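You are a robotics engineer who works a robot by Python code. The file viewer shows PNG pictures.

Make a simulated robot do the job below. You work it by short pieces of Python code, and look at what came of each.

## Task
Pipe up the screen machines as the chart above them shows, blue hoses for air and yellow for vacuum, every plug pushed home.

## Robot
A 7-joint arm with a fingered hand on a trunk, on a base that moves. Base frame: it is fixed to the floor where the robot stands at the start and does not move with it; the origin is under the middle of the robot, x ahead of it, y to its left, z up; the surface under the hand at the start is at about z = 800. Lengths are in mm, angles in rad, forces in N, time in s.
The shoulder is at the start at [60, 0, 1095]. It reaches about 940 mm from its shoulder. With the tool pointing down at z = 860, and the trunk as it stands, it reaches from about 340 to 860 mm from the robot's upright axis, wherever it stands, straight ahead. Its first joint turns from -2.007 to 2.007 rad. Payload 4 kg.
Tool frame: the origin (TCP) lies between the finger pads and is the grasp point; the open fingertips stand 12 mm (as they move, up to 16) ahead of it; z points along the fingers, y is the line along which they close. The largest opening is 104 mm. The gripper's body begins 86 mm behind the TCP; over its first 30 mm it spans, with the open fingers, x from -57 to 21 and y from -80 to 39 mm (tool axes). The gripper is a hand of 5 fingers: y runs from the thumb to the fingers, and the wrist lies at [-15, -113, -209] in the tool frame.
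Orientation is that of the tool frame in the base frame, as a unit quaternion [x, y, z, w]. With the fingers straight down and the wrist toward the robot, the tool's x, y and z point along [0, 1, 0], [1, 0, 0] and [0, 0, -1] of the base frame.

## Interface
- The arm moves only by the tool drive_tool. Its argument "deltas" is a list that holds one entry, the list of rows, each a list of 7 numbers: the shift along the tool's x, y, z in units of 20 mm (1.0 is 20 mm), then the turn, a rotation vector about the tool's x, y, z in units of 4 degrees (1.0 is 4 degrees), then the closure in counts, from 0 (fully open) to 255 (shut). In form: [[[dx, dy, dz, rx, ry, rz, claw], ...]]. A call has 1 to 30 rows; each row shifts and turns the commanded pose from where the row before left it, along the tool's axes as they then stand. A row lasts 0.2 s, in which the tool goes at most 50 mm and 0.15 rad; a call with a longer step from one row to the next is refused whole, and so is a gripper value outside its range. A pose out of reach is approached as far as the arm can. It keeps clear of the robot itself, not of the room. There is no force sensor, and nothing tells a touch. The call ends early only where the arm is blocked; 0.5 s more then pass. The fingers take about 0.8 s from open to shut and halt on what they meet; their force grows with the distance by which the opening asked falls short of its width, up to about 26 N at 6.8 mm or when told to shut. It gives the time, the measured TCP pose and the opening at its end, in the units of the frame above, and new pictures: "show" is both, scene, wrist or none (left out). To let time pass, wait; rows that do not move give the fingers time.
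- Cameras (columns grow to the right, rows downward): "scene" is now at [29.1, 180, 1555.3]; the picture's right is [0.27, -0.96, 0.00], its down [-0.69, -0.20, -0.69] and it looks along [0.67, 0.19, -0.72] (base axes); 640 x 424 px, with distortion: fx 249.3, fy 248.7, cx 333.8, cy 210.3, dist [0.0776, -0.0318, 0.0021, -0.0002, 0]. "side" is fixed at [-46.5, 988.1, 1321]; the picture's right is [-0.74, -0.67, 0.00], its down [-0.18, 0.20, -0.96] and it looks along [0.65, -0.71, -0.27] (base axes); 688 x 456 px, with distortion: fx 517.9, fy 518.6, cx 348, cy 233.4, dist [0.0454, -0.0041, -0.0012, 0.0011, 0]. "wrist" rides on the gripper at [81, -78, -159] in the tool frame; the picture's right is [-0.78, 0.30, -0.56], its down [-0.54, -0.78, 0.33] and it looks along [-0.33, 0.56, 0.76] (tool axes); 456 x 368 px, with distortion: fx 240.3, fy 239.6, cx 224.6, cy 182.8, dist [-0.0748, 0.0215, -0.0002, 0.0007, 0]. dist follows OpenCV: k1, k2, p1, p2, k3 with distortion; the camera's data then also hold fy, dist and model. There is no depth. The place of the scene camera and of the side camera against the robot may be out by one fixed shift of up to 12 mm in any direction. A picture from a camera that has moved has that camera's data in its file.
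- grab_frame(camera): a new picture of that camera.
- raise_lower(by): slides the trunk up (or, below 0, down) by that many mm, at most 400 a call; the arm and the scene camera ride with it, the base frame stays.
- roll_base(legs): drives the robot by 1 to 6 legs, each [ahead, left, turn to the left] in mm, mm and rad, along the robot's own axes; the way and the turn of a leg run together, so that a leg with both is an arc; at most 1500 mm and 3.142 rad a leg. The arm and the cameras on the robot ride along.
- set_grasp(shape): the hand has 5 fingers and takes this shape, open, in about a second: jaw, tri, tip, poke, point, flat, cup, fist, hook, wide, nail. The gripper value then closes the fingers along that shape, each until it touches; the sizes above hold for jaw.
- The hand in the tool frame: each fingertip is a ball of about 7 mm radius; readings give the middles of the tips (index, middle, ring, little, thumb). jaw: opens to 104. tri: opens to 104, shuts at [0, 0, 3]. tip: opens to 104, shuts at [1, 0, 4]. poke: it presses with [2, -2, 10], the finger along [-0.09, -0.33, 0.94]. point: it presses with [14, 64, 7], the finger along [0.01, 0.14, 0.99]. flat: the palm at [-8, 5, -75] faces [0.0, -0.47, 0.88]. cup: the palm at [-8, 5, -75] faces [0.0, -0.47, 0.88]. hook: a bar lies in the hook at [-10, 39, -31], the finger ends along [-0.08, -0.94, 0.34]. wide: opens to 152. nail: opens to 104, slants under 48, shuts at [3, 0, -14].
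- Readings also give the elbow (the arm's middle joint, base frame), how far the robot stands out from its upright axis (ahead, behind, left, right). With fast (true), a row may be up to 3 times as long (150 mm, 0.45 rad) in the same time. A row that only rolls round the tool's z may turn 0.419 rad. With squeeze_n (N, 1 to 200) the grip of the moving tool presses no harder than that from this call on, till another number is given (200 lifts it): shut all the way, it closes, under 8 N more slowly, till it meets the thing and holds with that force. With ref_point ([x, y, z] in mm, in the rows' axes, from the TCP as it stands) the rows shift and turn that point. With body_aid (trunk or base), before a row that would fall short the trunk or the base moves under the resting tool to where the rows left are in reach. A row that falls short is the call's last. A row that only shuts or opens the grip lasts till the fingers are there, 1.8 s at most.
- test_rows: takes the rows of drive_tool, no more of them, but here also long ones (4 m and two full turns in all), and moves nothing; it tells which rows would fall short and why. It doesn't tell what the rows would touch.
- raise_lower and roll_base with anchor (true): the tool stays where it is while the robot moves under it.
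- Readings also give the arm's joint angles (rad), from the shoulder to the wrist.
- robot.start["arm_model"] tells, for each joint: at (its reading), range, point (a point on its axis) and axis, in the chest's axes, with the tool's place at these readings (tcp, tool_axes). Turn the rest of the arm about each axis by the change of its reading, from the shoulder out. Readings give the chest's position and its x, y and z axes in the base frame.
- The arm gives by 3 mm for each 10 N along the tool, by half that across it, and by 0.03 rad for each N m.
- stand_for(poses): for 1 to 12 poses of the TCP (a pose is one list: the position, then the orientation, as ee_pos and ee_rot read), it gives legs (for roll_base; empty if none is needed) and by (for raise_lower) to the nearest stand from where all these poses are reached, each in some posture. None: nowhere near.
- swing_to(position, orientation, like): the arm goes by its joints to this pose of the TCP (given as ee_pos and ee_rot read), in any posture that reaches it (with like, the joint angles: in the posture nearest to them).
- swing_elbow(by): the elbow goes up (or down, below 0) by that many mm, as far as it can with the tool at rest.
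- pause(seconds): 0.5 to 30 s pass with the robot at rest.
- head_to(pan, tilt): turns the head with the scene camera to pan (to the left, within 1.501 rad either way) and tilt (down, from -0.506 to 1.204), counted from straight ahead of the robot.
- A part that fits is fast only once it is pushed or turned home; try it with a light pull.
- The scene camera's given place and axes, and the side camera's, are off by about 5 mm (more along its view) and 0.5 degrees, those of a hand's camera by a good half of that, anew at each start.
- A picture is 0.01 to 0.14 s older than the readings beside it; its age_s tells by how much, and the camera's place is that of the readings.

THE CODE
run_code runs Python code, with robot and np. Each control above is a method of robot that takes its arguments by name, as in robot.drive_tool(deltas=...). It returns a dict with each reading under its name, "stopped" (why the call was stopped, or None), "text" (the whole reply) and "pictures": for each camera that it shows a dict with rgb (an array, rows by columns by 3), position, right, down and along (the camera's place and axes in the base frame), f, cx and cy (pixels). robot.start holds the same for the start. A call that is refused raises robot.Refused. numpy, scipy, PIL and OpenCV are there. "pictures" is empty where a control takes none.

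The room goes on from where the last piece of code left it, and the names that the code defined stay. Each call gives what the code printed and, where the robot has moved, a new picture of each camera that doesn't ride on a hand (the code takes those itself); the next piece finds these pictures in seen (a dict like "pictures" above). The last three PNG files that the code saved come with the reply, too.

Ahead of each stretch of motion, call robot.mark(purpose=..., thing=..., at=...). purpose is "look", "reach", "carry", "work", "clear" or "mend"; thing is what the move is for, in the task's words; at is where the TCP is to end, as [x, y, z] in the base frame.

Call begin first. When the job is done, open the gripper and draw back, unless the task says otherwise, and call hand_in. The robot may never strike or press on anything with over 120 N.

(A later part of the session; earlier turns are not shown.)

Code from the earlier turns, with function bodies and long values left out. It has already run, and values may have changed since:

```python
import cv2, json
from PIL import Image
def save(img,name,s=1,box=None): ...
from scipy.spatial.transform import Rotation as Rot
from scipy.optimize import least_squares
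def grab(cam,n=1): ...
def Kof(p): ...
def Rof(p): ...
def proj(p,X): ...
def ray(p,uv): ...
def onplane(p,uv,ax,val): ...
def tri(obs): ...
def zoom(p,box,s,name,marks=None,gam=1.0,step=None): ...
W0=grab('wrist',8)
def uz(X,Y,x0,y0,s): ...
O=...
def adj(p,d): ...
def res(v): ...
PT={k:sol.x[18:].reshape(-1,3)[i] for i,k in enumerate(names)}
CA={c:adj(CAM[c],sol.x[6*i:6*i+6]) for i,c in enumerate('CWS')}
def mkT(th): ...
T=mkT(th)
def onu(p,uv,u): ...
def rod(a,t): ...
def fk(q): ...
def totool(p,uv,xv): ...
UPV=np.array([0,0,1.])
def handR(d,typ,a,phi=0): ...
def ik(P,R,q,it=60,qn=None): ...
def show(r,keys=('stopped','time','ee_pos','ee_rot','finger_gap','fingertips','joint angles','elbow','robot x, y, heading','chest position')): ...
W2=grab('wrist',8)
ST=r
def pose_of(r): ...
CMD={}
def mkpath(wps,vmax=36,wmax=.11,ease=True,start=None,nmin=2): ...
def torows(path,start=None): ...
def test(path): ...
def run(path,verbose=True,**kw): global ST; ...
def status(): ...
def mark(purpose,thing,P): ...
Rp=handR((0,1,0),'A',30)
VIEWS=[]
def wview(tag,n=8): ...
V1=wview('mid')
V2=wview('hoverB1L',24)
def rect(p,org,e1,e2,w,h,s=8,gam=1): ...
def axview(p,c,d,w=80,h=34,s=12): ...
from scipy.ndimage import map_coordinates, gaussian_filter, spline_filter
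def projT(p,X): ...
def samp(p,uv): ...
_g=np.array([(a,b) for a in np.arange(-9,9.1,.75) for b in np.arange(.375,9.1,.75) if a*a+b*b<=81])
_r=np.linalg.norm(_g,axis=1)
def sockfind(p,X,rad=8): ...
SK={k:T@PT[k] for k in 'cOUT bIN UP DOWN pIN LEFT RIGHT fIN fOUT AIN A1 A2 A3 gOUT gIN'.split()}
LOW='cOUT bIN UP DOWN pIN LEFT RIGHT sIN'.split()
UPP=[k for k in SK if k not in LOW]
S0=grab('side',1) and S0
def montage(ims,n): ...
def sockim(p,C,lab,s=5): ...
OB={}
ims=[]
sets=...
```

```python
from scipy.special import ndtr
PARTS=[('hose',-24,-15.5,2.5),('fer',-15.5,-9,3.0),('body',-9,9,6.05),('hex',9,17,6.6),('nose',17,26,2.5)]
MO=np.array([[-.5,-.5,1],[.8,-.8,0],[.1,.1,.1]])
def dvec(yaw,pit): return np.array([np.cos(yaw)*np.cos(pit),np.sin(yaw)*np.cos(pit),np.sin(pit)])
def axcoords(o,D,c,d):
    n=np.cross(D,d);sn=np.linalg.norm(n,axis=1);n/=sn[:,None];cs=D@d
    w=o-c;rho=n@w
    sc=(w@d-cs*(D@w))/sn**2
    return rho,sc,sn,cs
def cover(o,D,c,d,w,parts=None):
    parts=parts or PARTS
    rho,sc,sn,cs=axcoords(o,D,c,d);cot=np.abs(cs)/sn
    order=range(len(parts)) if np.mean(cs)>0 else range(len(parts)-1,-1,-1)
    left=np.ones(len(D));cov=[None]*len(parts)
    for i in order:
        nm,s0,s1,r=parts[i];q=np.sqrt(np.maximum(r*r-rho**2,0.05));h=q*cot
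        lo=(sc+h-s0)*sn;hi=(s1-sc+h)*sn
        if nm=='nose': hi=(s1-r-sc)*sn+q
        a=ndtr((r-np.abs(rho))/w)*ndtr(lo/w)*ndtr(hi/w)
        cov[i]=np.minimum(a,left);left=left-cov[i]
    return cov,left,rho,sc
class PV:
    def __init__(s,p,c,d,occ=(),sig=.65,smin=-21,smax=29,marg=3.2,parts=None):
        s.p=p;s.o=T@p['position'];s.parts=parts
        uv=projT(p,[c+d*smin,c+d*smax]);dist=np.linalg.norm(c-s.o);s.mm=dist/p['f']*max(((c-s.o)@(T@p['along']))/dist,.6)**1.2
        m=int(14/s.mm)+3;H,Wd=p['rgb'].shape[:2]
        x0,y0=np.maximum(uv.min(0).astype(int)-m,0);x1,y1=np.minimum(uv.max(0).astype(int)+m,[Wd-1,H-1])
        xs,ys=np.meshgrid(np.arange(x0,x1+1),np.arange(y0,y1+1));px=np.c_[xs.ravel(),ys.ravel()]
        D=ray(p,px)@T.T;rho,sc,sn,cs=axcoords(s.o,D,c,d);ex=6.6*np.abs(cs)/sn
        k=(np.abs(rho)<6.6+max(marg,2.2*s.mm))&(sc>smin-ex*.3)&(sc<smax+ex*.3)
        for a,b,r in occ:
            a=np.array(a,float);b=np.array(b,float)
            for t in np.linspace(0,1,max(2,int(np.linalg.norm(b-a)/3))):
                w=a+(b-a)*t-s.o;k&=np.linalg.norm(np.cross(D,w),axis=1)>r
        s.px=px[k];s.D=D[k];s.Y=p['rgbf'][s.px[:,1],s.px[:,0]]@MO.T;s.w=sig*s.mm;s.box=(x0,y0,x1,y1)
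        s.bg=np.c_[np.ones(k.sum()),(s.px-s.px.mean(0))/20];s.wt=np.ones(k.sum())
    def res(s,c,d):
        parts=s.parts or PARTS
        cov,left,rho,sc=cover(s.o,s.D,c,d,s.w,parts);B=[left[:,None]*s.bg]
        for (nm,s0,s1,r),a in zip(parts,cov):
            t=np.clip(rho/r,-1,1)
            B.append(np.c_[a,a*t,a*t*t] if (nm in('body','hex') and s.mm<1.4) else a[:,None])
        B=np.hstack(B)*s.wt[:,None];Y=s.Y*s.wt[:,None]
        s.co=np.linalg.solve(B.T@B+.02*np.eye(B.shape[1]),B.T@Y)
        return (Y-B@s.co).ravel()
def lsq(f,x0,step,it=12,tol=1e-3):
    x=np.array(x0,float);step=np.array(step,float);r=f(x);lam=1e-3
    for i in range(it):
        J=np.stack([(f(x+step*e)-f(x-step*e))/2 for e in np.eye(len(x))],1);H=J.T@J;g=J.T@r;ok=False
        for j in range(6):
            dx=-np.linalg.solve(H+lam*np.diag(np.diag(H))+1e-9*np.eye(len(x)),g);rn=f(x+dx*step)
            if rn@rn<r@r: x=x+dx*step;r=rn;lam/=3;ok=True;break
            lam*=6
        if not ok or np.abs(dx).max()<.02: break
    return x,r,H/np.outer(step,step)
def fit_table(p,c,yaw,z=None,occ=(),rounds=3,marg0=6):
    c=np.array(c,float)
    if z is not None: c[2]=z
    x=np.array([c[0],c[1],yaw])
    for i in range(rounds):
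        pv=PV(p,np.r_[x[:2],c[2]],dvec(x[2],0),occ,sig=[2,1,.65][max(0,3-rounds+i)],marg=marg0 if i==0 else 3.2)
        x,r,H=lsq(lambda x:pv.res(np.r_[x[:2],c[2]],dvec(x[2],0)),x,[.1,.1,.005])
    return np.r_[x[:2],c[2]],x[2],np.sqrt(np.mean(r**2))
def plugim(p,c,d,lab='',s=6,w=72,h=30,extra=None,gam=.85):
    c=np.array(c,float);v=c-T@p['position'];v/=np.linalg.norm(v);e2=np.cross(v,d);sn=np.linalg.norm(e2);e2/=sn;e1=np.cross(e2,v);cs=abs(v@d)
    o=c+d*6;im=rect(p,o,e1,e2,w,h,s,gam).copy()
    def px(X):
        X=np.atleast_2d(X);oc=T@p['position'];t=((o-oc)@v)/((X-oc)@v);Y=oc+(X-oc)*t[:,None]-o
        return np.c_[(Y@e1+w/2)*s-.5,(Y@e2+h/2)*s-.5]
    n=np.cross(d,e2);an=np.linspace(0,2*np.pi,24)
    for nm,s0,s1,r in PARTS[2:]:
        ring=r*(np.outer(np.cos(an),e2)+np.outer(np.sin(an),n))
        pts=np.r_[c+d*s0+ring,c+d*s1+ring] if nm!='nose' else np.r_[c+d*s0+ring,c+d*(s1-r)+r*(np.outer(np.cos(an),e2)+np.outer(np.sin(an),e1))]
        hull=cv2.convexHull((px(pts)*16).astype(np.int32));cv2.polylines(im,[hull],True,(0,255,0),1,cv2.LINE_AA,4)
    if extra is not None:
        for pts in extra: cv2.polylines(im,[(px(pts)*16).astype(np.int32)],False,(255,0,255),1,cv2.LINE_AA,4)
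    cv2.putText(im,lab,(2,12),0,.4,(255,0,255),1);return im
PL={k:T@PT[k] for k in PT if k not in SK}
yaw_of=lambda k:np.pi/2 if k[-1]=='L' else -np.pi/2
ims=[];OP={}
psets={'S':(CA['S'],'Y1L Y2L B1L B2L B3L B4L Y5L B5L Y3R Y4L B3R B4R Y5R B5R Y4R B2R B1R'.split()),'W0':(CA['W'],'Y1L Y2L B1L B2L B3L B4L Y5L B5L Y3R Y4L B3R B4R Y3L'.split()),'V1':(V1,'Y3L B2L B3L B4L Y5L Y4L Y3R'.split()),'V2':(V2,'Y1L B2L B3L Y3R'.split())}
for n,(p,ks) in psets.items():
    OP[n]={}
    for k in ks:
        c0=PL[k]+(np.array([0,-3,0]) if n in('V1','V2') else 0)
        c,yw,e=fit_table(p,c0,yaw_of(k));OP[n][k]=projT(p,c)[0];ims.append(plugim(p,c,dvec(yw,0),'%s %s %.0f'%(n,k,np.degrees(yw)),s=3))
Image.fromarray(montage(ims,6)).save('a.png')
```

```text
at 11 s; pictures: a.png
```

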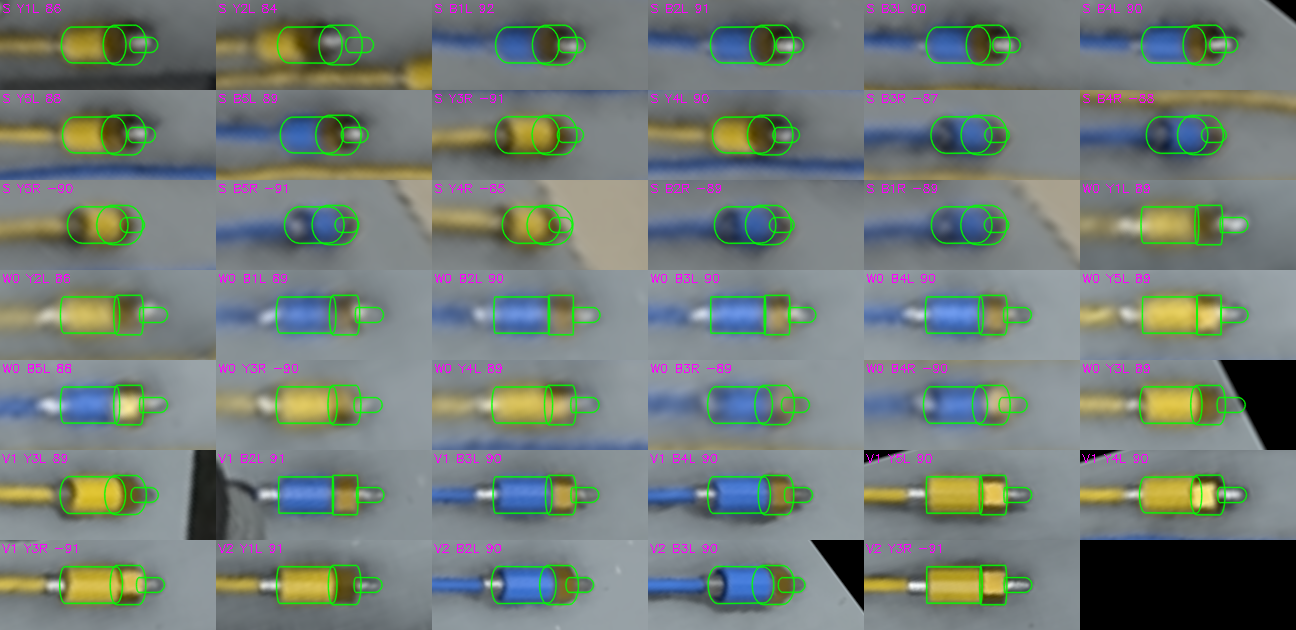

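```python
def he_apply(p,h):
    """hand-eye correction h in camera axes"""
    Rc=Rof(p);return adj(p,np.r_[Rc.T@h[:3],Rc.T@h[3:6]])
def noise_apply(p,n):
    q=adj(p,n)
    tcp=p['position']+Rof(p).T@TCPC
    q['position']=tcp+Rot.from_rotvec(n[3:]).apply(p['position']-tcp)+n[:3];return q
_P,_R=np.array(V2['st']['ee_pos']),Rot.from_quat(V2['st']['ee_rot']).as_matrix();TCPC=Rof(V2)@(_P-V2['position'])
def lite(p): return {k:p[k] for k in('position','right','down','along','f','fy','cx','cy','dist')}
BV={'S':dict(p=lite(S0),kind='S',obs={}),'W0':dict(p=lite(W0),kind='W',odo=True,obs={}),'V1':dict(p=lite(V1),kind='W',obs={}),'V2':dict(p=lite(V2),kind='W',obs={})}
for n in BV:
    for k,uv in OB[n].items(): BV[n]['obs'][k]=(uv,.2 if k not in('LEFT','RIGHT','sIN') else .4)
    for k,uv in OP[n].items():
        if not(n=='S' and k in('Y2L','Y4R')): BV[n]['obs'][k]=(uv,.25)
CAL={'S':np.zeros(6),'H':np.zeros(6)}
from scipy.sparse import lil_matrix
def bundle(verbose=True):
    vs=[n for n in BV if BV[n]['kind']=='W']
    pts=sorted({k for n in BV for k in BV[n]['obs']});allp={**PL,**SK};pi={k:i for i,k in enumerate(pts)}
    nv=len(vs);off=12+6*nv+6
    def unpack(x): return x[:6],x[6:12],x[12:12+6*nv].reshape(-1,6),x[12+6*nv:off],x[off:].reshape(-1,3)
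    def cams(x):
        s,h,nz,g,X=unpack(x);c={}
        for n in BV:
            c[n]=adj(BV[n]['p'],s) if BV[n]['kind']=='S' else he_apply(noise_apply(BV[n]['p'],nz[vs.index(n)]),h)
        return c
    def f(x,det=False):
        s,h,nz,g,X=unpack(x);c=cams(x);r=[];D={}
        for n in BV:
            ks=list(BV[n]['obs']);e=projT(c[n],X[[pi[k] for k in ks]])-np.array([BV[n]['obs'][k][0] for k in ks]);D[n]=dict(zip(ks,np.round(e,2).tolist()))
            r.append((e/np.array([BV[n]['obs'][k][1] for k in ks])[:,None]).ravel())
        r+=[s[:3]/7,s[3:]/.008,h[:3]/2,h[3:]/.004]
        for i,n in enumerate(vs): r.append(nz[i]/(np.array([3,3,1,.002,.002,.004]) if BV[n].get('odo') else np.array([.4,.4,.4,.002,.002,.002])))
        ul,zl,uu,zu,sl,zp=g
        for k in pts:
            x_=X[pi[k]]
            if k in LOW: r.append([(x_[0]-ul-sl*(x_[1]-220)/1000)/.15,(x_[2]-zl)/.15])
            elif k in UPP: r.append([(x_[0]-uu-sl*(x_[1]-220)/1000)/.15,(x_[2]-zu)/.15])
            else: r.append([(x_[2]-zp)/.3])
        return D if det else np.concatenate([np.ravel(a) for a in r])
    x0=np.r_[CAL['S'],CAL['H'],np.concatenate([BV[n].get('nz',np.zeros(6)) for n in vs]),CAL.get('g',[737,853,797.5,1017,0,811]),np.array([allp[k] for k in pts]).ravel()]
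    so=least_squares(f,x0,loss='soft_l1',f_scale=2,x_scale='jac',max_nfev=25)
    s,h,nz,g,X=unpack(so.x);CAL.update(S=s,H=h,g=g)
    for i,n in enumerate(vs): BV[n]['nz']=nz[i]
    for k in pts: (SK if k in SK else PL)[k]=X[pi[k]].copy()
    sd_=np.sqrt(np.diag(np.linalg.inv(so.jac.T@so.jac)))
    if verbose:
        print('rms',np.sqrt(np.mean(so.fun**2)).round(2),'S',np.round(s,4),'H',np.round(h,4),'+-',np.round(sd_[6:12],4),'\ng',np.round(g,2),'+-',np.round(sd_[12+6*nv:off],2))
        for i,n in enumerate(vs[-5:]): print(n,np.round(BV[n]['nz'],4))
        D=f(so.x,True);print({n:{k:v for k,v in D[n].items() if max(map(abs,v))>.45} for n in D})
    return cams(so.x)
CC=bundle()
for k in LOW+UPP: print(k,np.round(SK[k],1),end='; ')
print();
for k in PL: print(k,np.round(PL[k],1),end='; ')
def wcal(p):
    q=he_apply(p,CAL['H']);return q
def scal(p): return adj(p,CAL['S'])
q=wcal(V2);P,R=pose_of(V2['st']);ft=np.array(V2['st']['fingertips'])[[0,4]]
im=cv2.resize(V2['rgb'][180:280,180:280],None,fx=8,fy=8,interpolation=cv2.INTER_CUBIC)
for f_ in ft:
    X=P+R@f_;uv=projT(q,X)[0];rr=7*q['f']/np.linalg.norm(X-T@q['position'])
    cv2.circle(im,tuple(((uv-180+.5)*8).astype(int).tolist()),int(rr*8),(0,255,0),1)
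Image.fromarray(im).save('a.png')
```

```text
rms 0.39 S [-6.7381  0.3633 10.164   0.0003  0.0072 -0.0004] H [-0.4519 -0.3383  0.6947  0.0049 -0.0023  0.002 ] +- [1.923  1.8891 1.8841 0.0027 0.0022 0.0027] 
g [ 741.88  848.91  802.02 1014.89   -2.34  805.05] +- [2.34 2.04 2.35 1.97 3.33 2.06]
W0 [-0.7375 -0.6852 -0.3628  0.0009 -0.0007  0.0015]
V1 [ 0.3636  0.1298  0.0194  0.0006 -0.0011 -0.0013]
V2 [-0.3202 -0.1184  0.0109 -0.0006  0.001   0.0015]
{'S': {'Y3R': [-0.51, 0.54]}, 'W0': {}, 'V1': {}, 'V2': {}}
cOUT [741.1 547.4 848.9]; bIN [741.4 404.9 848.9]; UP [741.7 300.5 848.9]; DOWN [741.8 252.1 848.9]; pIN [742.  157.9 848.9]; LEFT [742.3  49.8 848.9]; RIGHT [742.4 -19.3 848.9]; sIN [ 742.7 -115.5  848.9]; fIN [ 801.2  559.5 1014.9]; fOUT [ 801.3  515.4 1014.9]; AIN [ 801.6  413.  1014.9]; A1 [ 801.6  368.8 1014.9]; A2 [ 801.8  330.6 1014.9]; A3 [ 801.9  292.4 1014.9]; gOUT [ 802.1  174.2 1014.9]; gIN [ 802.2  130.1 1014.9]; MAIN [ 802.5   21.8 1014.9]; V1 [ 802.6  -21.8 1014.9]; V2 [ 802.7  -60.6 1014.9]; V3 [ 802.8  -97.6 1014.9]; 
B1L [648.8 246.1 805. ]; B1R [ 656.3 -102.2  805. ]; B2L [618.3 342.6 804.9]; B2R [620.4  -5.5 805. ]; B3L [563.8 393.5 805. ]; B3R [564.5  45.8 805.1]; B4L [524.6 452.9 805. ]; B4R [525.4 105.2 805.1]; B5L [482.7 263.  805.1]; B5R [483.7 -84.9 805. ]; Y1L [718.5 290.4 805.1]; Y1R [712.7 -53.4 811.8]; Y2L [696.  239.5 805. ]; Y2R [ 685.2 -105.6  811.7]; Y3L [597.  570.8 805. ]; Y3R [588.7 222.1 805.4]; Y4L [545.9 221.7 805. ]; Y4R [ 542.3 -123.9  811.7]; Y5L [503.3 362.8 805. ]; Y5R [504.6  10.4 805. ];
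at 11 s; pictures: a.png
```

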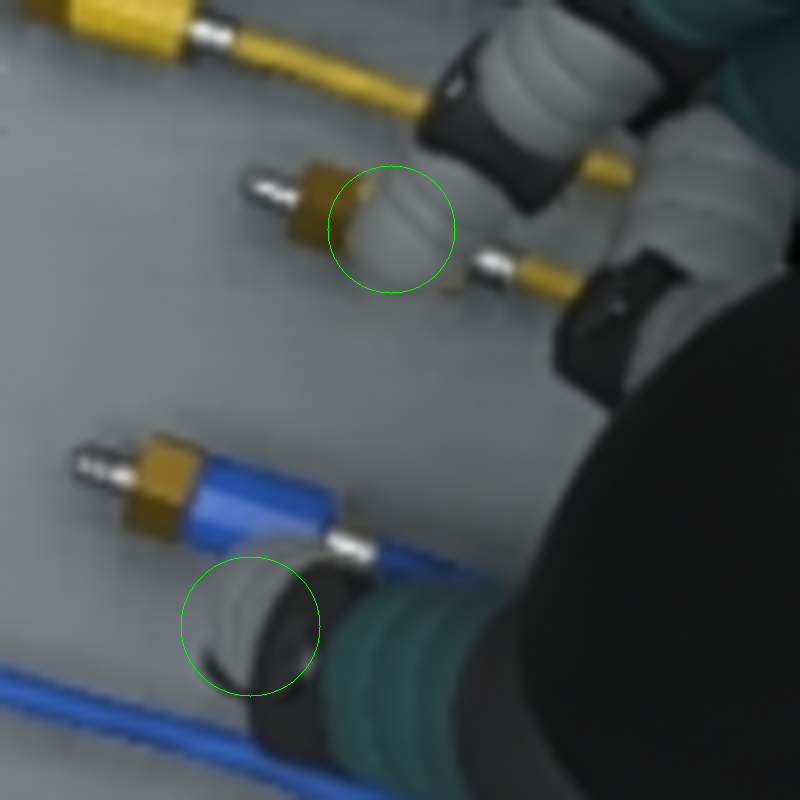

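```python
def tipim(V,st,i,h=None,s=12,n=16,rad=7,lo=None):
    q=he_apply(V,CAL['H'] if h is None else h);P,R=pose_of(st);X=P+R@np.array(st['fingertips'][i])
    uv=projT(q,X)[0];x0,y0=(np.round(uv)-n).astype(int)
    sub=V['rgbf'][y0:y0+2*n+1,x0:x0+2*n+1];sub=np.clip((sub-20)*1.6,0,255)
    im=np.clip(cv2.resize(sub,None,fx=s,fy=s,interpolation=cv2.INTER_CUBIC),0,255).astype(np.uint8)
    v=X-T@q['position'];v/=np.linalg.norm(v);e1=np.cross(v,UPV);e1/=np.linalg.norm(e1);e2=np.cross(v,e1);an=np.linspace(0,2*np.pi,25)
    pts=(projT(q,X+rad*(np.outer(np.cos(an),e1)+np.outer(np.sin(an),e2)))-[x0,y0]+.5)*s
    for p_ in pts: cv2.circle(im,tuple(p_.astype(int).tolist()),1,(0,255,0),-1)
    return im
W2['st']={'ee_pos':[441.7,619.4,1389.8],'ee_rot':[0.657,0.754,-0.001,0.0],'fingertips':[[1.0,57.8,1.6],0,0,0,[-0.3,-60.2,1.4]]}
h=CAL['H']+np.array([-1.6,.9,0,0,0,0])
ims=[tipim(V,V['st'],i,h) for i in (0,4) for V in (W2,V1,V2)]
Image.fromarray(montage(ims,3)).save('a.png')
```

```text
at 11 s; pictures: a.png
```

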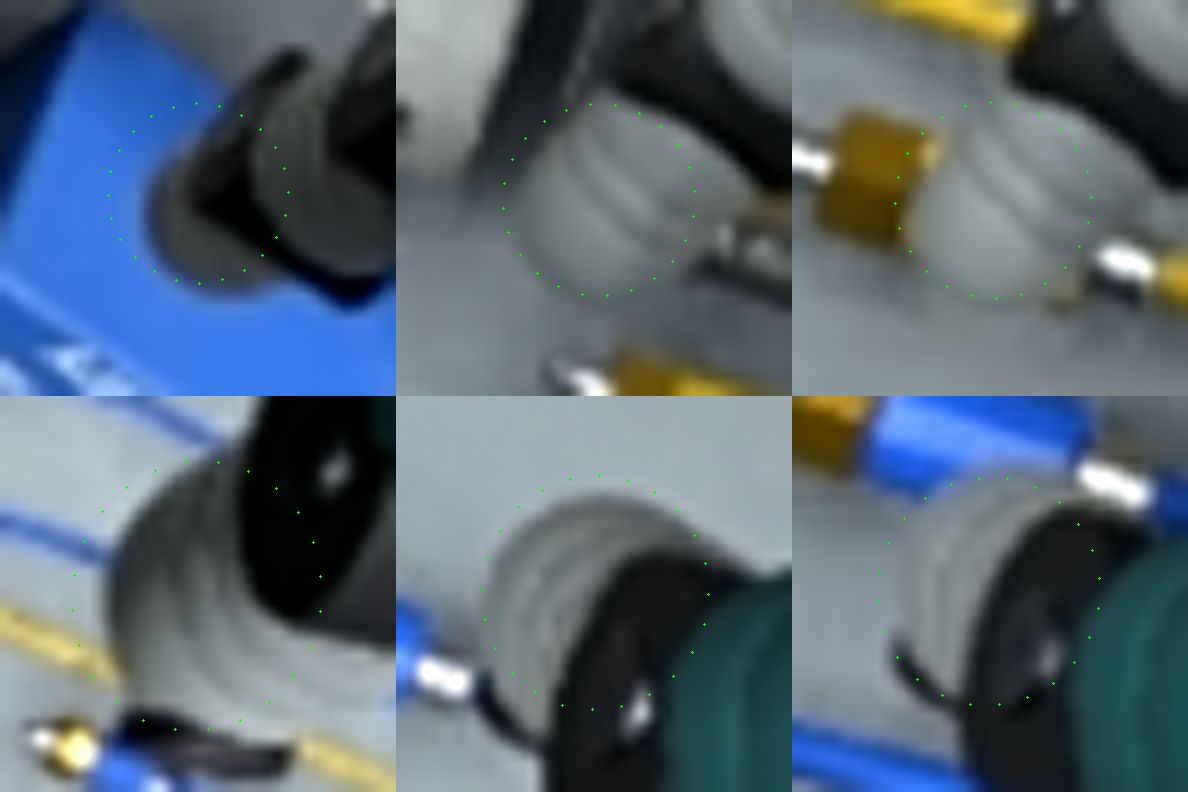

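```python
NOM={}
def upd_nom():
    ts=[];rs=[]
    for V in VIEWS+[W2]:
        P,R=np.array(V['st']['ee_pos']),Rot.from_quat(V['st']['ee_rot']).as_matrix()
        ts.append((V['position']-P)@R);rs.append(Rof(V)@R)
    ts.append([81,-78,-159]);ts.append([81,-78,-159])
    NOM['t']=np.mean(ts,0);NOM['R']=Rot.from_matrix(np.array(rs)).mean().as_matrix()
upd_nom();print(NOM)
def toolof(V):
    R=Rof(V).T@NOM['R'];P=V['position']-R@NOM['t'];return T@P,T@R
def tool_uv(h,x):
    c=dict(lite(V2),position=NOM['t'],right=NOM['R'][0],down=NOM['R'][1],along=NOM['R'][2]);return proj(he_apply(c,h),x)
TIPOBS=[(np.array([0,0,4.]),tool_uv(np.r_[-3.0,.4,CAL['H'][2:]],[0,0,4.])[0],.6)]
import inspect
def bundle(verbose=True):
    vs=[n for n in BV if BV[n]['kind']=='W']
    pts=sorted({k for n in BV for k in BV[n]['obs']});allp={**PL,**SK};pi={k:i for i,k in enumerate(pts)}
    nv=len(vs);off=12+6*nv+6
    def unpack(x): return x[:6],x[6:12],x[12:12+6*nv].reshape(-1,6),x[12+6*nv:off],x[off:].reshape(-1,3)
    memo={}
    def cam(n,s,h,nz):
        key=(n,)+(tuple(s) if BV[n]['kind']=='S' else tuple(h)+tuple(nz[vs.index(n)]))
        if key not in memo: memo[key]=adj(BV[n]['p'],s) if BV[n]['kind']=='S' else he_apply(noise_apply(BV[n]['p'],nz[vs.index(n)]),h)
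        return memo[key]
    def f(x,det=False):
        s,h,nz,g,X=unpack(x);r=[];D={}
        for n in BV:
            ks=list(BV[n]['obs']);e=projT(cam(n,s,h,nz),X[[pi[k] for k in ks]])-np.array([BV[n]['obs'][k][0] for k in ks])
            if det: D[n]=dict(zip(ks,np.round(e,2).tolist()))
            r.append((e/np.array([BV[n]['obs'][k][1] for k in ks])[:,None]).ravel())
        r+=[s[:3]/7,s[3:]/.008,h[:3]/2.5,h[3:]/.004]
        for xx,uv,sg in TIPOBS: r.append((tool_uv(h,xx)[0]-uv)/sg)
        for i,n in enumerate(vs): r.append(nz[i]/(np.array([3,3,1,.002,.002,.004]) if BV[n].get('odo') else np.array([.4,.4,.4,.002,.002,.002])))
        ul,zl,uu,zu,sl,zp=g
        for k in pts:
            x_=X[pi[k]]
            if k in LOW: r.append([(x_[0]-ul-sl*(x_[1]-220)/1000)/.15,(x_[2]-zl)/.15])
            elif k in UPP: r.append([(x_[0]-uu-sl*(x_[1]-220)/1000)/.15,(x_[2]-zu)/.15])
            else: r.append([(x_[2]-zp)/.3])
        return D if det else np.concatenate([np.ravel(a) for a in r])
    x0=np.r_[CAL['S'],CAL['H'],np.concatenate([BV[n].get('nz',np.zeros(6)) for n in vs]),CAL.get('g',[737,853,797.5,1017,0,811]),np.array([allp[k] for k in pts]).ravel()]
    so=least_squares(f,x0,loss='soft_l1',f_scale=2,x_scale='jac',max_nfev=12)
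    s,h,nz,g,X=unpack(so.x);CAL.update(S=s,H=h,g=g)
    for i,n in enumerate(vs): BV[n]['nz']=nz[i]
    for k in pts: (SK if k in SK else PL)[k]=X[pi[k]].copy()
    sd_=np.sqrt(np.diag(np.linalg.inv(so.jac.T@so.jac)))
    if verbose:
        print('rms',np.sqrt(np.mean(so.fun**2)).round(2),'S',np.round(s,4),'H',np.round(h,4),'+-',np.round(sd_[6:12],4),'\ng',np.round(g,2),'+-',np.round(sd_[12+6*nv:off],2))
        for i,n in enumerate(vs[-4:]): print(n,np.round(BV[n]['nz'],4))
        D=f(so.x,True);print({n:{k:v for k,v in D[n].items() if max(map(abs,v))>.45} for n in D if any(max(map(abs,v))>.45 for v in D[n].values())})
bundle()
def fingers(V,R_=None):
    P,R=toolof(V);ft=np.array(V['st']['fingertips']);i,t=ft[0],ft[4]
    w=lambda x:P+R@np.array(x)
    thb=np.array([8,-24.,-98]);ip=t+(thb-t)*.22+[0,-2,0]
    return [(w(t),w(ip),9.),(w(ip),w(t+(thb-t)*.55+[0,-2,0]),11.),(w(i),w(i+[1,6,-13]),8.)]
q=wcal(V2)
c,yw,e=fit_table(q,PL['B1L'],np.pi/2,z=CAL['g'][5],occ=fingers(V2),rounds=2,marg0=4);print(c,np.degrees(yw),e,PL['B1L'],toolof(V2)[0])
Image.fromarray(plugim(q,c,dvec(yw,0),s=8)).save('a.png')
```

```text
{'t': array([  81.37698623,  -78.11151845, -159.22636643]), 'R': array([[-0.77449726,  0.29647617, -0.5587986 ],
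       [-0.53628044, -0.77623906,  0.33144563],
       [-0.33549557,  0.55637649,  0.7601894 ]])}
rms 0.4 S [-7.015   0.8502  8.7058  0.0003  0.0073 -0.0003] H [-2.885   0.3942  0.9953  0.0047 -0.0025  0.0019] +- [0.6237 0.7717 2.1764 0.0026 0.0023 0.0027] 
g [ 740.29  848.44  800.31 1014.05   -2.41  804.67] +- [1.29 2.18 1.39 2.12 3.33 2.21]
W0 [-0.6138 -0.3688 -0.2433  0.0009 -0.0008  0.0016]
V1 [ 0.3897  0.0734  0.0047  0.0005 -0.0012 -0.0014]
V2 [-0.3479 -0.0695  0.0098 -0.0006  0.001   0.0015]
{'S': {'Y3R': [-0.51, 0.54]}}
[647.59205113 247.98807362 804.67487464] 92.15190217970063 4.501601839276333 [647.37336624 248.27668036 804.59107059] [640.17473867 237.44089241 871.86755816]
at 11 s; pictures: a.png
```

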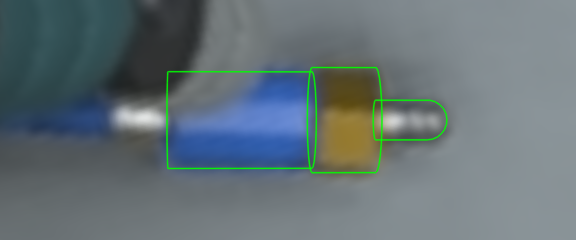

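```python
MID=np.array([-.3,-.3,4.])
def rebase(V=None):
    P,R=pose_of(ST)
    if V is not None:
        P2,R2=toolof(V);P=(P+P2)/2;R=Rot.from_matrix(np.array([R,R2])).mean().as_matrix()
    CMD['P'],CMD['R']=P,R
def tcp_for(pinch,R): return np.array(pinch,float)-R@MID
rebase(V2)
Rp=handR(dvec(np.radians(91),0),'A',30)
Pg=tcp_for((647.5,247.3,807.0),Rp)
run(mkpath([(Pg+[0,-2,25],Rp,194),(Pg,Rp,197)],vmax=22))
V3=wview('preB1L');q=wcal(V3);S3=grab('side',4)
P,R=toolof(V3);print('pinch',P+R@MID)
c,yw,e=fit_table(q,PL['B1L'],np.pi/2,z=CAL['g'][5],occ=fingers(V3),rounds=2,marg0=4);print(c,np.degrees(yw),e)
zoom(V3,(150,150,300,290),6,'a.png');zoom(S3,(270,290,370,390),8,'b.png',gam=.7)
```

```text
t 12.7 P [648.2 247.4 812.9] err [0.4 1.8 2.3] roterr [ 0.08 -0.07  0.1 ] gap 22.5 idx [0.4, 17.8, 3.7] th [-1.2, -20.3, 3.3] q [ 0.36  1.22  0.16  1.74 -1.   -0.58  0.87] elb [ 458.   95. 1328.]
pinch [647.22051962 249.07022306 808.08134978]
[646.05805677 248.60766988 804.67487464] 92.40364561222916 4.4193681623732495
at 13 s; pictures: scene, side, a.png, b.png
```

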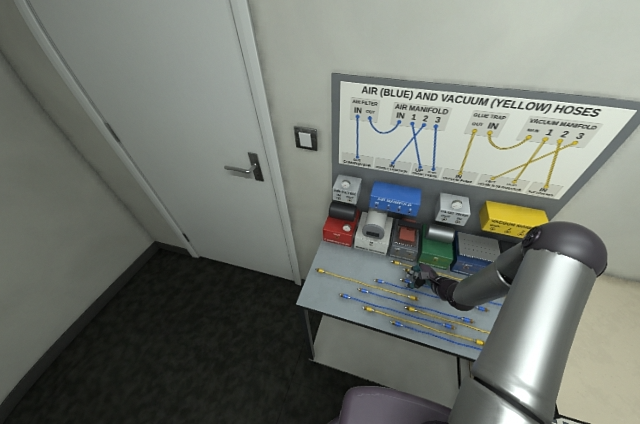

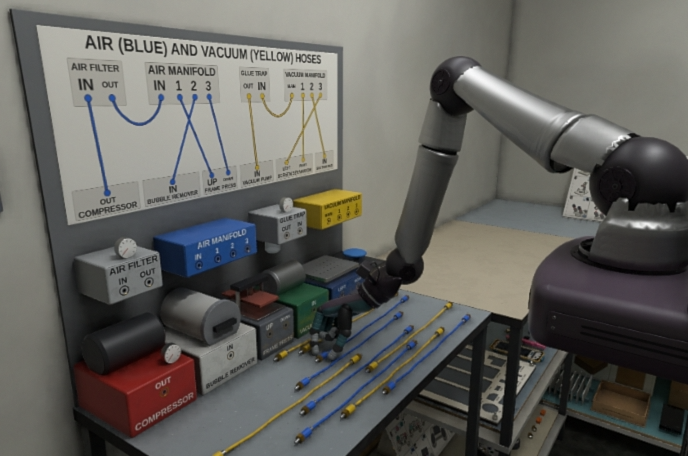

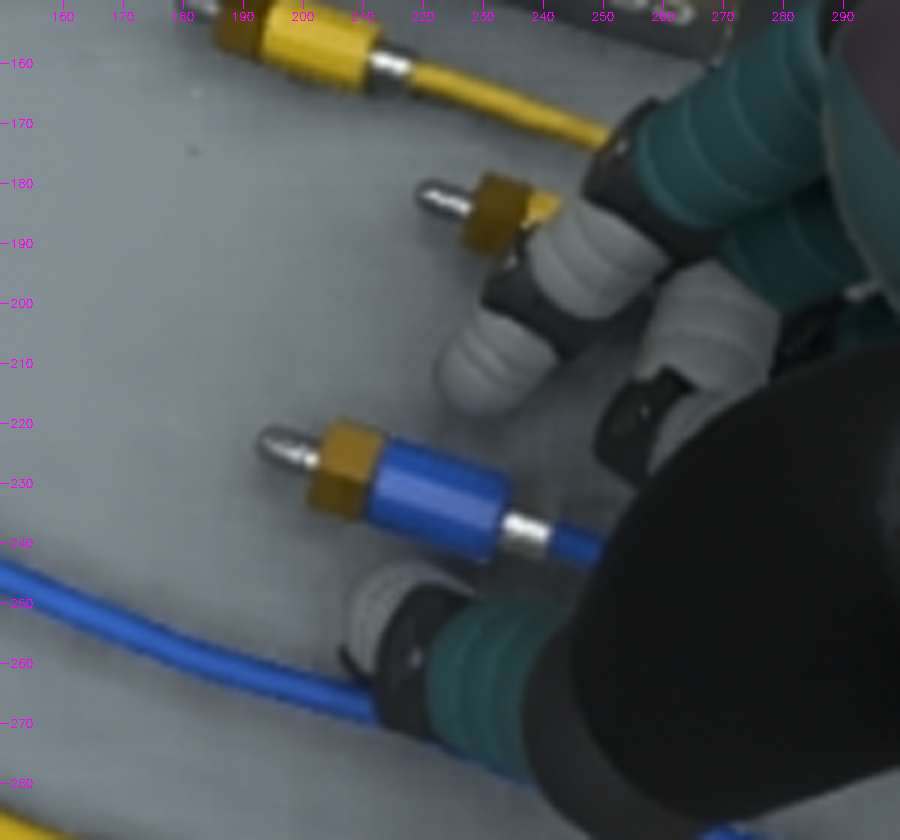

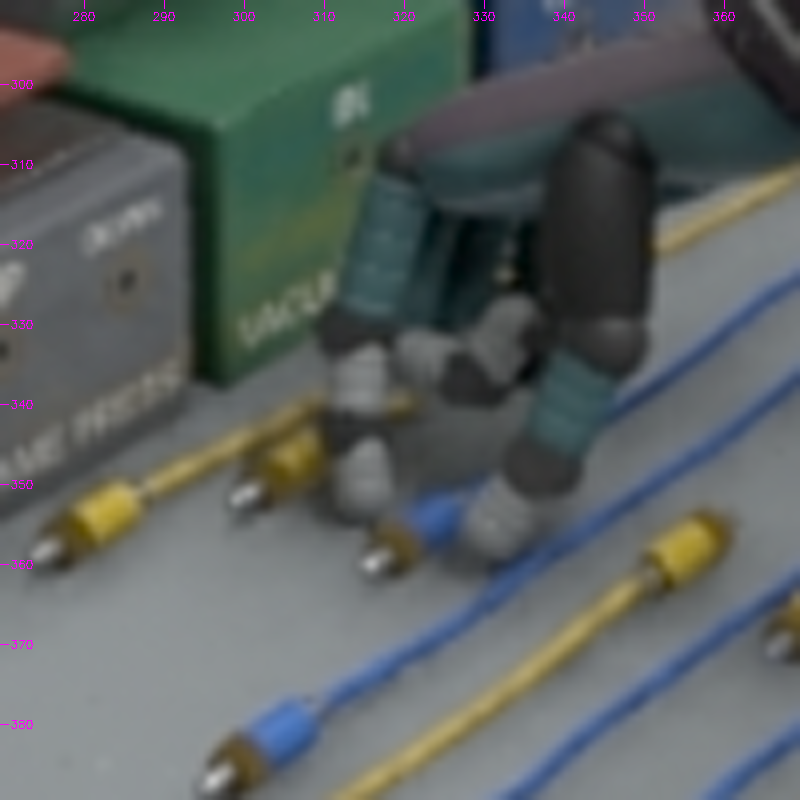

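```python
def addview(V,socks=(),plugs=(),rad=4,show=None):
    q=wcal(V);n=V['tag']+'_%d'%len(BV);obs={};ims=[]
    for k in socks:
        uv,C,sc_=sockfind(q,SK[k],rad);obs[k]=(uv,.2);ims.append(sockim(q,C,k+' %.1f %.1f'%tuple((C-SK[k])[1:])))
    for k in plugs:
        c,yw,e=fit_table(q,PL[k],yaw_of(k),z=CAL['g'][5],occ=fingers(V),rounds=2,marg0=4);obs[k]=(projT(q,c)[0],.25)
        im=plugim(q,c,dvec(yw,0),k+' %.1f %.1f'%tuple((c-PL[k])[:2]),s=130/30,w=60,h=30);ims+=[im[:130,:130],np.ascontiguousarray(np.pad(im[:130,130:260],((0,130-im[:130].shape[0]),(0,130-im[:,130:260].shape[1]),(0,0))))]
    BV[n]=dict(p=lite(V),kind='W',obs=obs)
    if show: Image.fromarray(montage(ims,8)).save(show)
    return n
addview(V3,['bIN','UP','DOWN'],['Y1L','B2L','B1L'],show='b.png')
mark('reach','blue hose for the compressor',CMD['P'])
run([(CMD['P'],CMD['R'],255)])
V4=wview('graspB1L');S4=grab('side',4)
zoom(V4,(170,170,290,280),6,'a.png')
```

```text
t 13.6 P [648.  246.8 812.5] err [0.1 1.3 1.9] roterr [ 0.05 -0.2  -0.02] gap 4.8 idx [1.0, 8.5, 4.8] th [0.9, -13.6, 2.3] q [ 0.36  1.22  0.16  1.74 -1.   -0.58  0.87] elb [ 458.   95. 1328.]
at 14 s; pictures: scene, side, b.png, a.png
```

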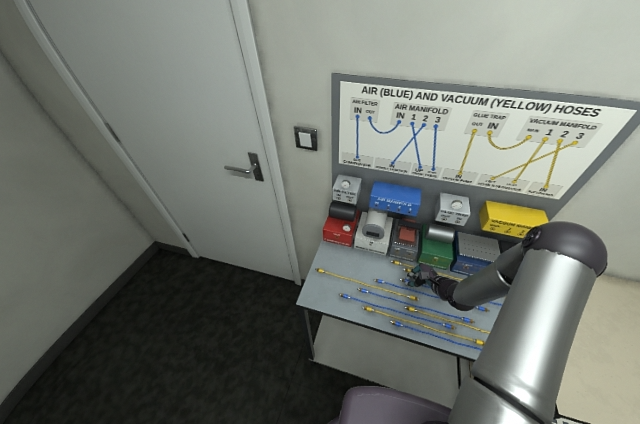

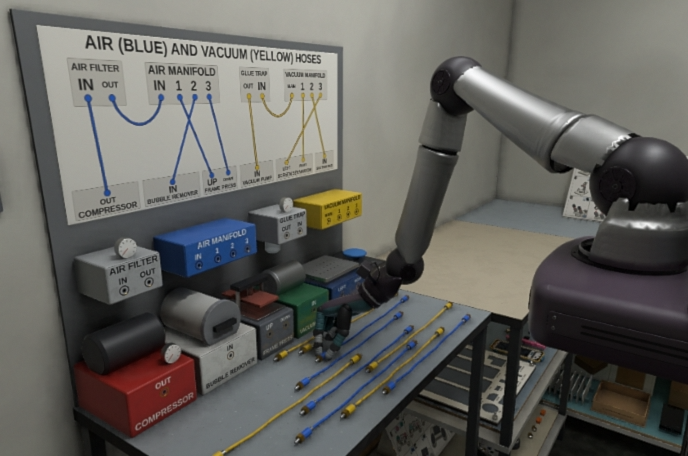

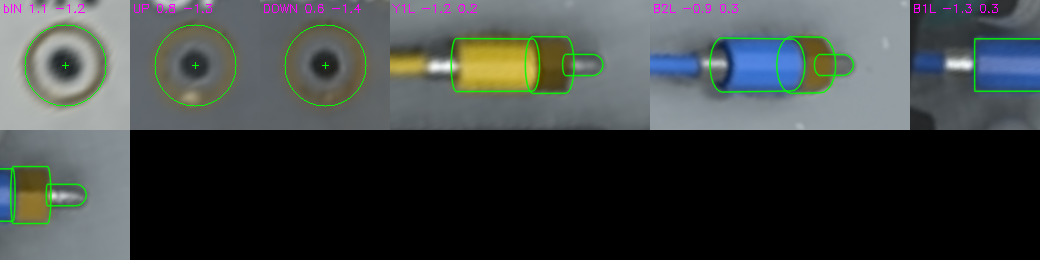

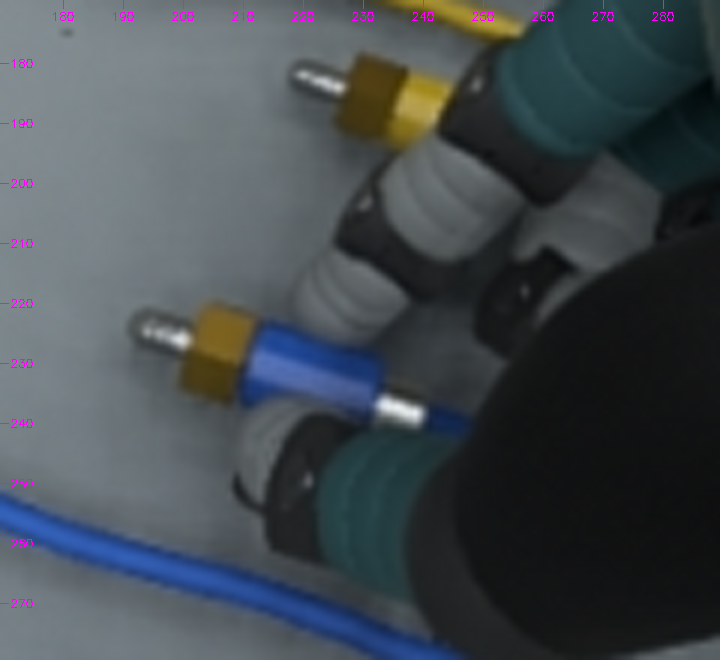

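```python
bundle()
def fit3(pvs_args,c,d,prior=None,rounds=2,wts=None):
    """pvs_args: list of (cam,occ). returns c,d. prior: function(c,d)->residual list"""
    x=np.r_[c,np.arctan2(d[1],d[0]),np.arcsin(d[2])]
    for i in range(rounds):
        last=i==rounds-1
        pvs=[PV(p,x[:3],dvec(*x[3:]),occ,sig=.65 if last else 1.2,marg=3.2 if last else 5) for p,occ in pvs_args]
        sg=[max(np.sqrt(np.mean(pv.res(x[:3],dvec(*x[3:]))**2)),2.5)*4 for pv in pvs] if last else [16]*len(pvs)
        def f(x):
            c,d=x[:3],dvec(*x[3:])
            return np.concatenate([pv.res(c,d)/s for pv,s in zip(pvs,sg)]+([np.ravel(prior(c,d))] if prior else []))
        x,r,H=lsq(f,x,[.1,.1,.1,.005,.005])
    sd_=np.sqrt(np.diag(np.linalg.inv(H+1e-9*np.eye(5))))
    return x[:3],dvec(*x[3:]),sd_,[round(float(np.sqrt(np.mean(pv.res(x[:3],dvec(*x[3:]))**2))),1) for pv in pvs]
def inhand(V,c,d):
    P,R=toolof(V);return R.T@(c-P),R.T@d
q=wcal(V4);s_=scal(S4)
c,d,sd_,e=fit3([(q,fingers(V4)),(s_,fingers(V4))],PL['B1L'],dvec(np.pi/2,0))
print(c,d,sd_,e,inhand(V4,c,d))
c1,yw,e=fit_table(q,PL['B1L'],np.pi/2,z=CAL['g'][5],occ=fingers(V4),rounds=2,marg0=4);print(c1,np.degrees(yw),inhand(V4,c1,dvec(yw,0)))
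ims=[plugim(q,c,d),plugim(s_,c,d)]
mark('carry','blue hose to compressor OUT',SK['cOUT']-[20,0,0])
rebase(V4)
run(mkpath([(CMD['P']+[0,6,40],CMD['R'],255)],vmax=20))
V5=wview('lift');S5=grab('side',4);q=wcal(V5);s_=scal(S5)
P,R=toolof(V5);ch,dh=inhand(V4,c,d)
c,d,sd_,e=fit3([(q,fingers(V5)),(s_,fingers(V5))],P+R@ch,R@dh)
print(c,d,sd_,e,inhand(V5,c,d))
ims+=[plugim(q,c,d),plugim(s_,c,d)]
Image.fromarray(montage(ims,2)).save('a.png');zoom(S5,(270,270,420,390),6,'b.png',gam=.7)
```

```text
rms 0.41 S [-7.209   1.5299  9.4702  0.0002  0.0083 -0.0006] H [-2.7164  0.1346  0.7833  0.0036 -0.0033  0.002 ] +- [0.6163 0.7359 2.1364 0.0022 0.0022 0.0026] 
g [ 739.72  848.25  800.   1013.88   -1.87  804.64] +- [1.18 2.06 1.29 2.05 3.27 2.07]
W0 [-0.5748 -0.421  -0.0713  0.0008 -0.0008  0.0019]
V1 [ 0.2358  0.1683 -0.0935  0.0006 -0.0007 -0.0014]
V2 [-0.6895  0.0578 -0.201  -0.0008  0.0017  0.0013]
preB1L_4 [ 0.3585 -0.2287  0.2911  0.0002 -0.0007  0.0001]
{'S': {'Y3R': [-0.54, 0.51]}}
[646.63123845 249.1271102  803.98377031] [-0.04453823  0.99805653  0.04358333] [0.25993564 0.16934215 0.48316118 0.0147264  0.02648184] [4.2, 4.1] (array([-2.63856083, -1.56147633,  9.4785091 ]), array([ 0.88479951, -0.02741566,  0.46516471]))
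[646.33097588 248.84341624 804.6353067 ] 91.66568082998025 (array([-2.55063393, -1.86444345,  8.77450674]), array([ 0.86391421, -0.01206028,  0.50349457]))
t 15.2 P [647.6 252.9 849.9] err [-0.4  0.2 -3.1] roterr [-0.06  0.16 -0.03] gap 0.3 idx [2.1, 0.6, 3.6] th [-3.7, -3.6, 2.1] q [ 0.37  1.11  0.18  1.81 -1.01 -0.55  0.91] elb [ 440.  102. 1361.]
[640.62684755 263.59195474 849.47217793] [-0.19698371  0.97235785  0.12536996] [1.26695985 2.11834653 2.18208294 0.08250486 0.11710622] [7.1, 2.6] (array([ 9.33835565, -6.18326121,  7.55862534]), array([ 0.90573706, -0.18051454,  0.38347736]))
at 15 s; pictures: scene, side, a.png, b.png
```

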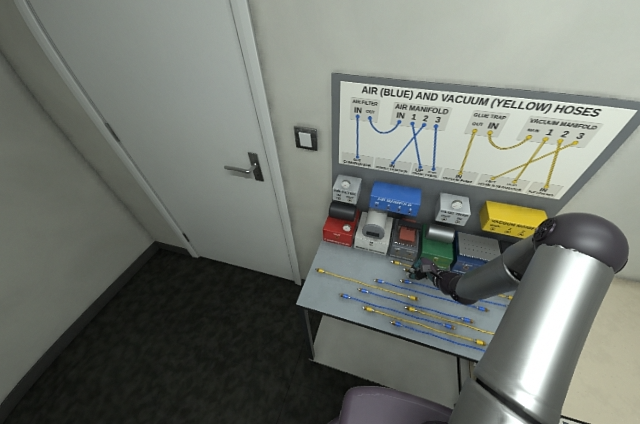

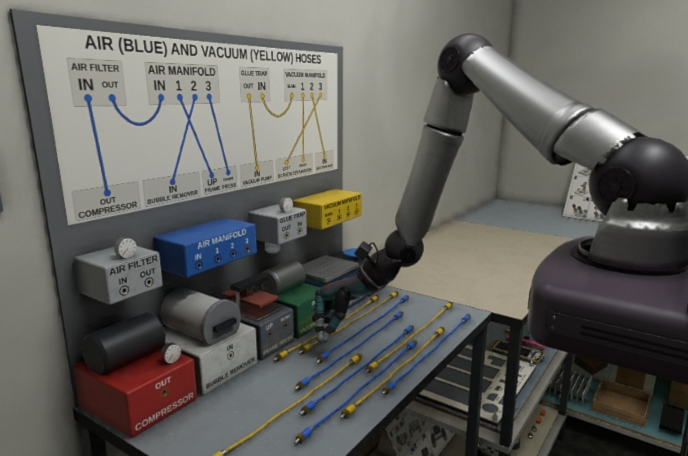

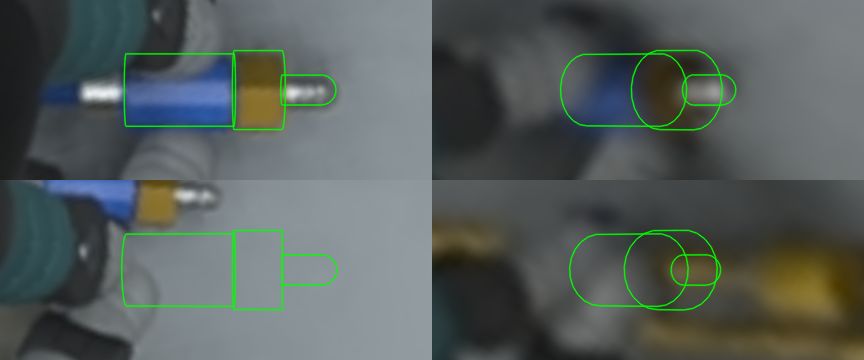

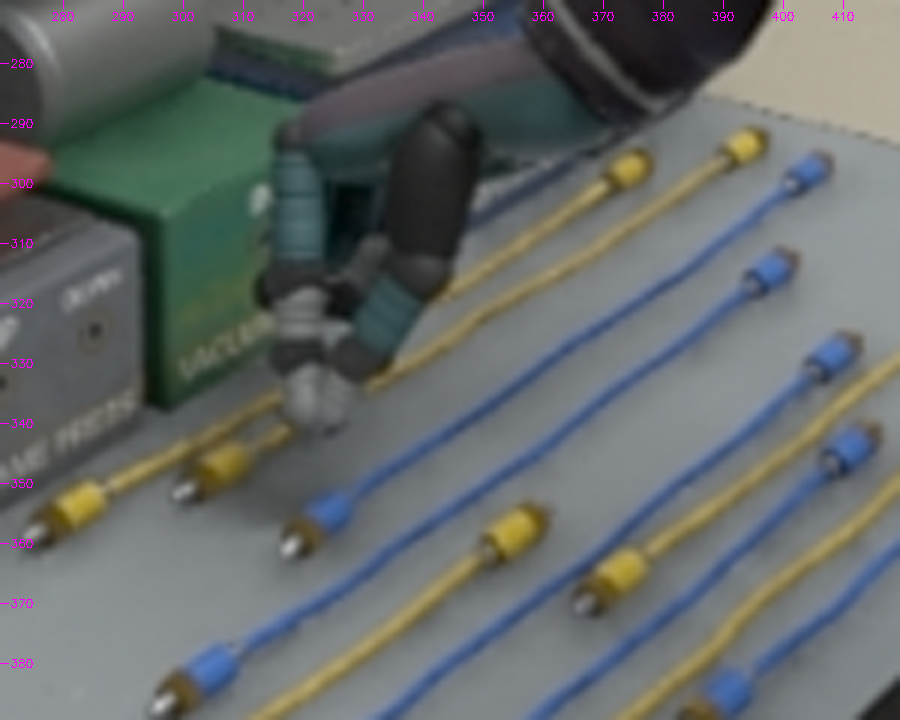

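```python
q=wcal(V5)
c1,yw,e=fit_table(q,PL['B1L'],np.pi/2,z=CAL['g'][5],occ=fingers(V5),rounds=3,marg0=5);print(c1,np.degrees(yw),e)
c2,yw2,e=fit_table(scal(S5),PL['B1L'],np.pi/2,z=CAL['g'][5],rounds=2,marg0=5);print(c2,np.degrees(yw2),e)
rebase(V5)
Rp=handR(dvec(np.radians(91),0),'A',30)
Pg=tcp_for((c1[0]+.5,c1[1]-1.5,802.0),Rp)
mark('mend','blue hose for the compressor',Pg)
run(mkpath([(Pg+[0,-1,24],Rp,192),(Pg,Rp,194)],vmax=12))
V6=wview('preB1L');q=wcal(V6);S6=grab('side',4)
P,R=toolof(V6);print('pinch',P+R@MID)
c,d,sd_,e=fit3([(q,fingers(V6)),(scal(S6),fingers(V6))],c1,dvec(yw,0));print(c,d,sd_,e,inhand(V6,c,d))
ft=np.array(ST['fingertips'])[[0,4]]
zoom(V6,(170,170,290,280),6,'a.png');zoom(S6,(300,325,350,370),14,'b.png',gam=.7,marks=projT(scal(S6),np.r_[P+ft@R.T,[c]]))
```

```text
[644.13064019 248.17609332 804.6353067 ] 94.36940497515512 6.648480219721577
[644.43899071 248.97124614 804.6353067 ] 93.30885687709248 4.705578329096461
t 17.1 P [644.4 243.4 811.5] err [-0.6 -1.6  5.9] roterr [-0.25  0.09  0.23] gap 26.3 idx [1.5, 18.9, 4.4] th [0.8, -21.3, 2.3] q [ 0.37  1.22  0.16  1.74 -1.   -0.58  0.86] elb [ 458.   96. 1329.]
pinch [645.29437413 244.74659049 808.08140036]
[644.70001013 247.80537035 803.67140089] [-0.10689643  0.99407445 -0.01972672] [0.12997727 0.07759281 0.25880877 0.00928949 0.01405904] [4.5, 4.4] (array([ 0.17230194, -0.83163207,  9.35273728]), array([ 0.854436  , -0.08804895,  0.51204151]))
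at 17 s; pictures: scene, side, a.png, b.png
```

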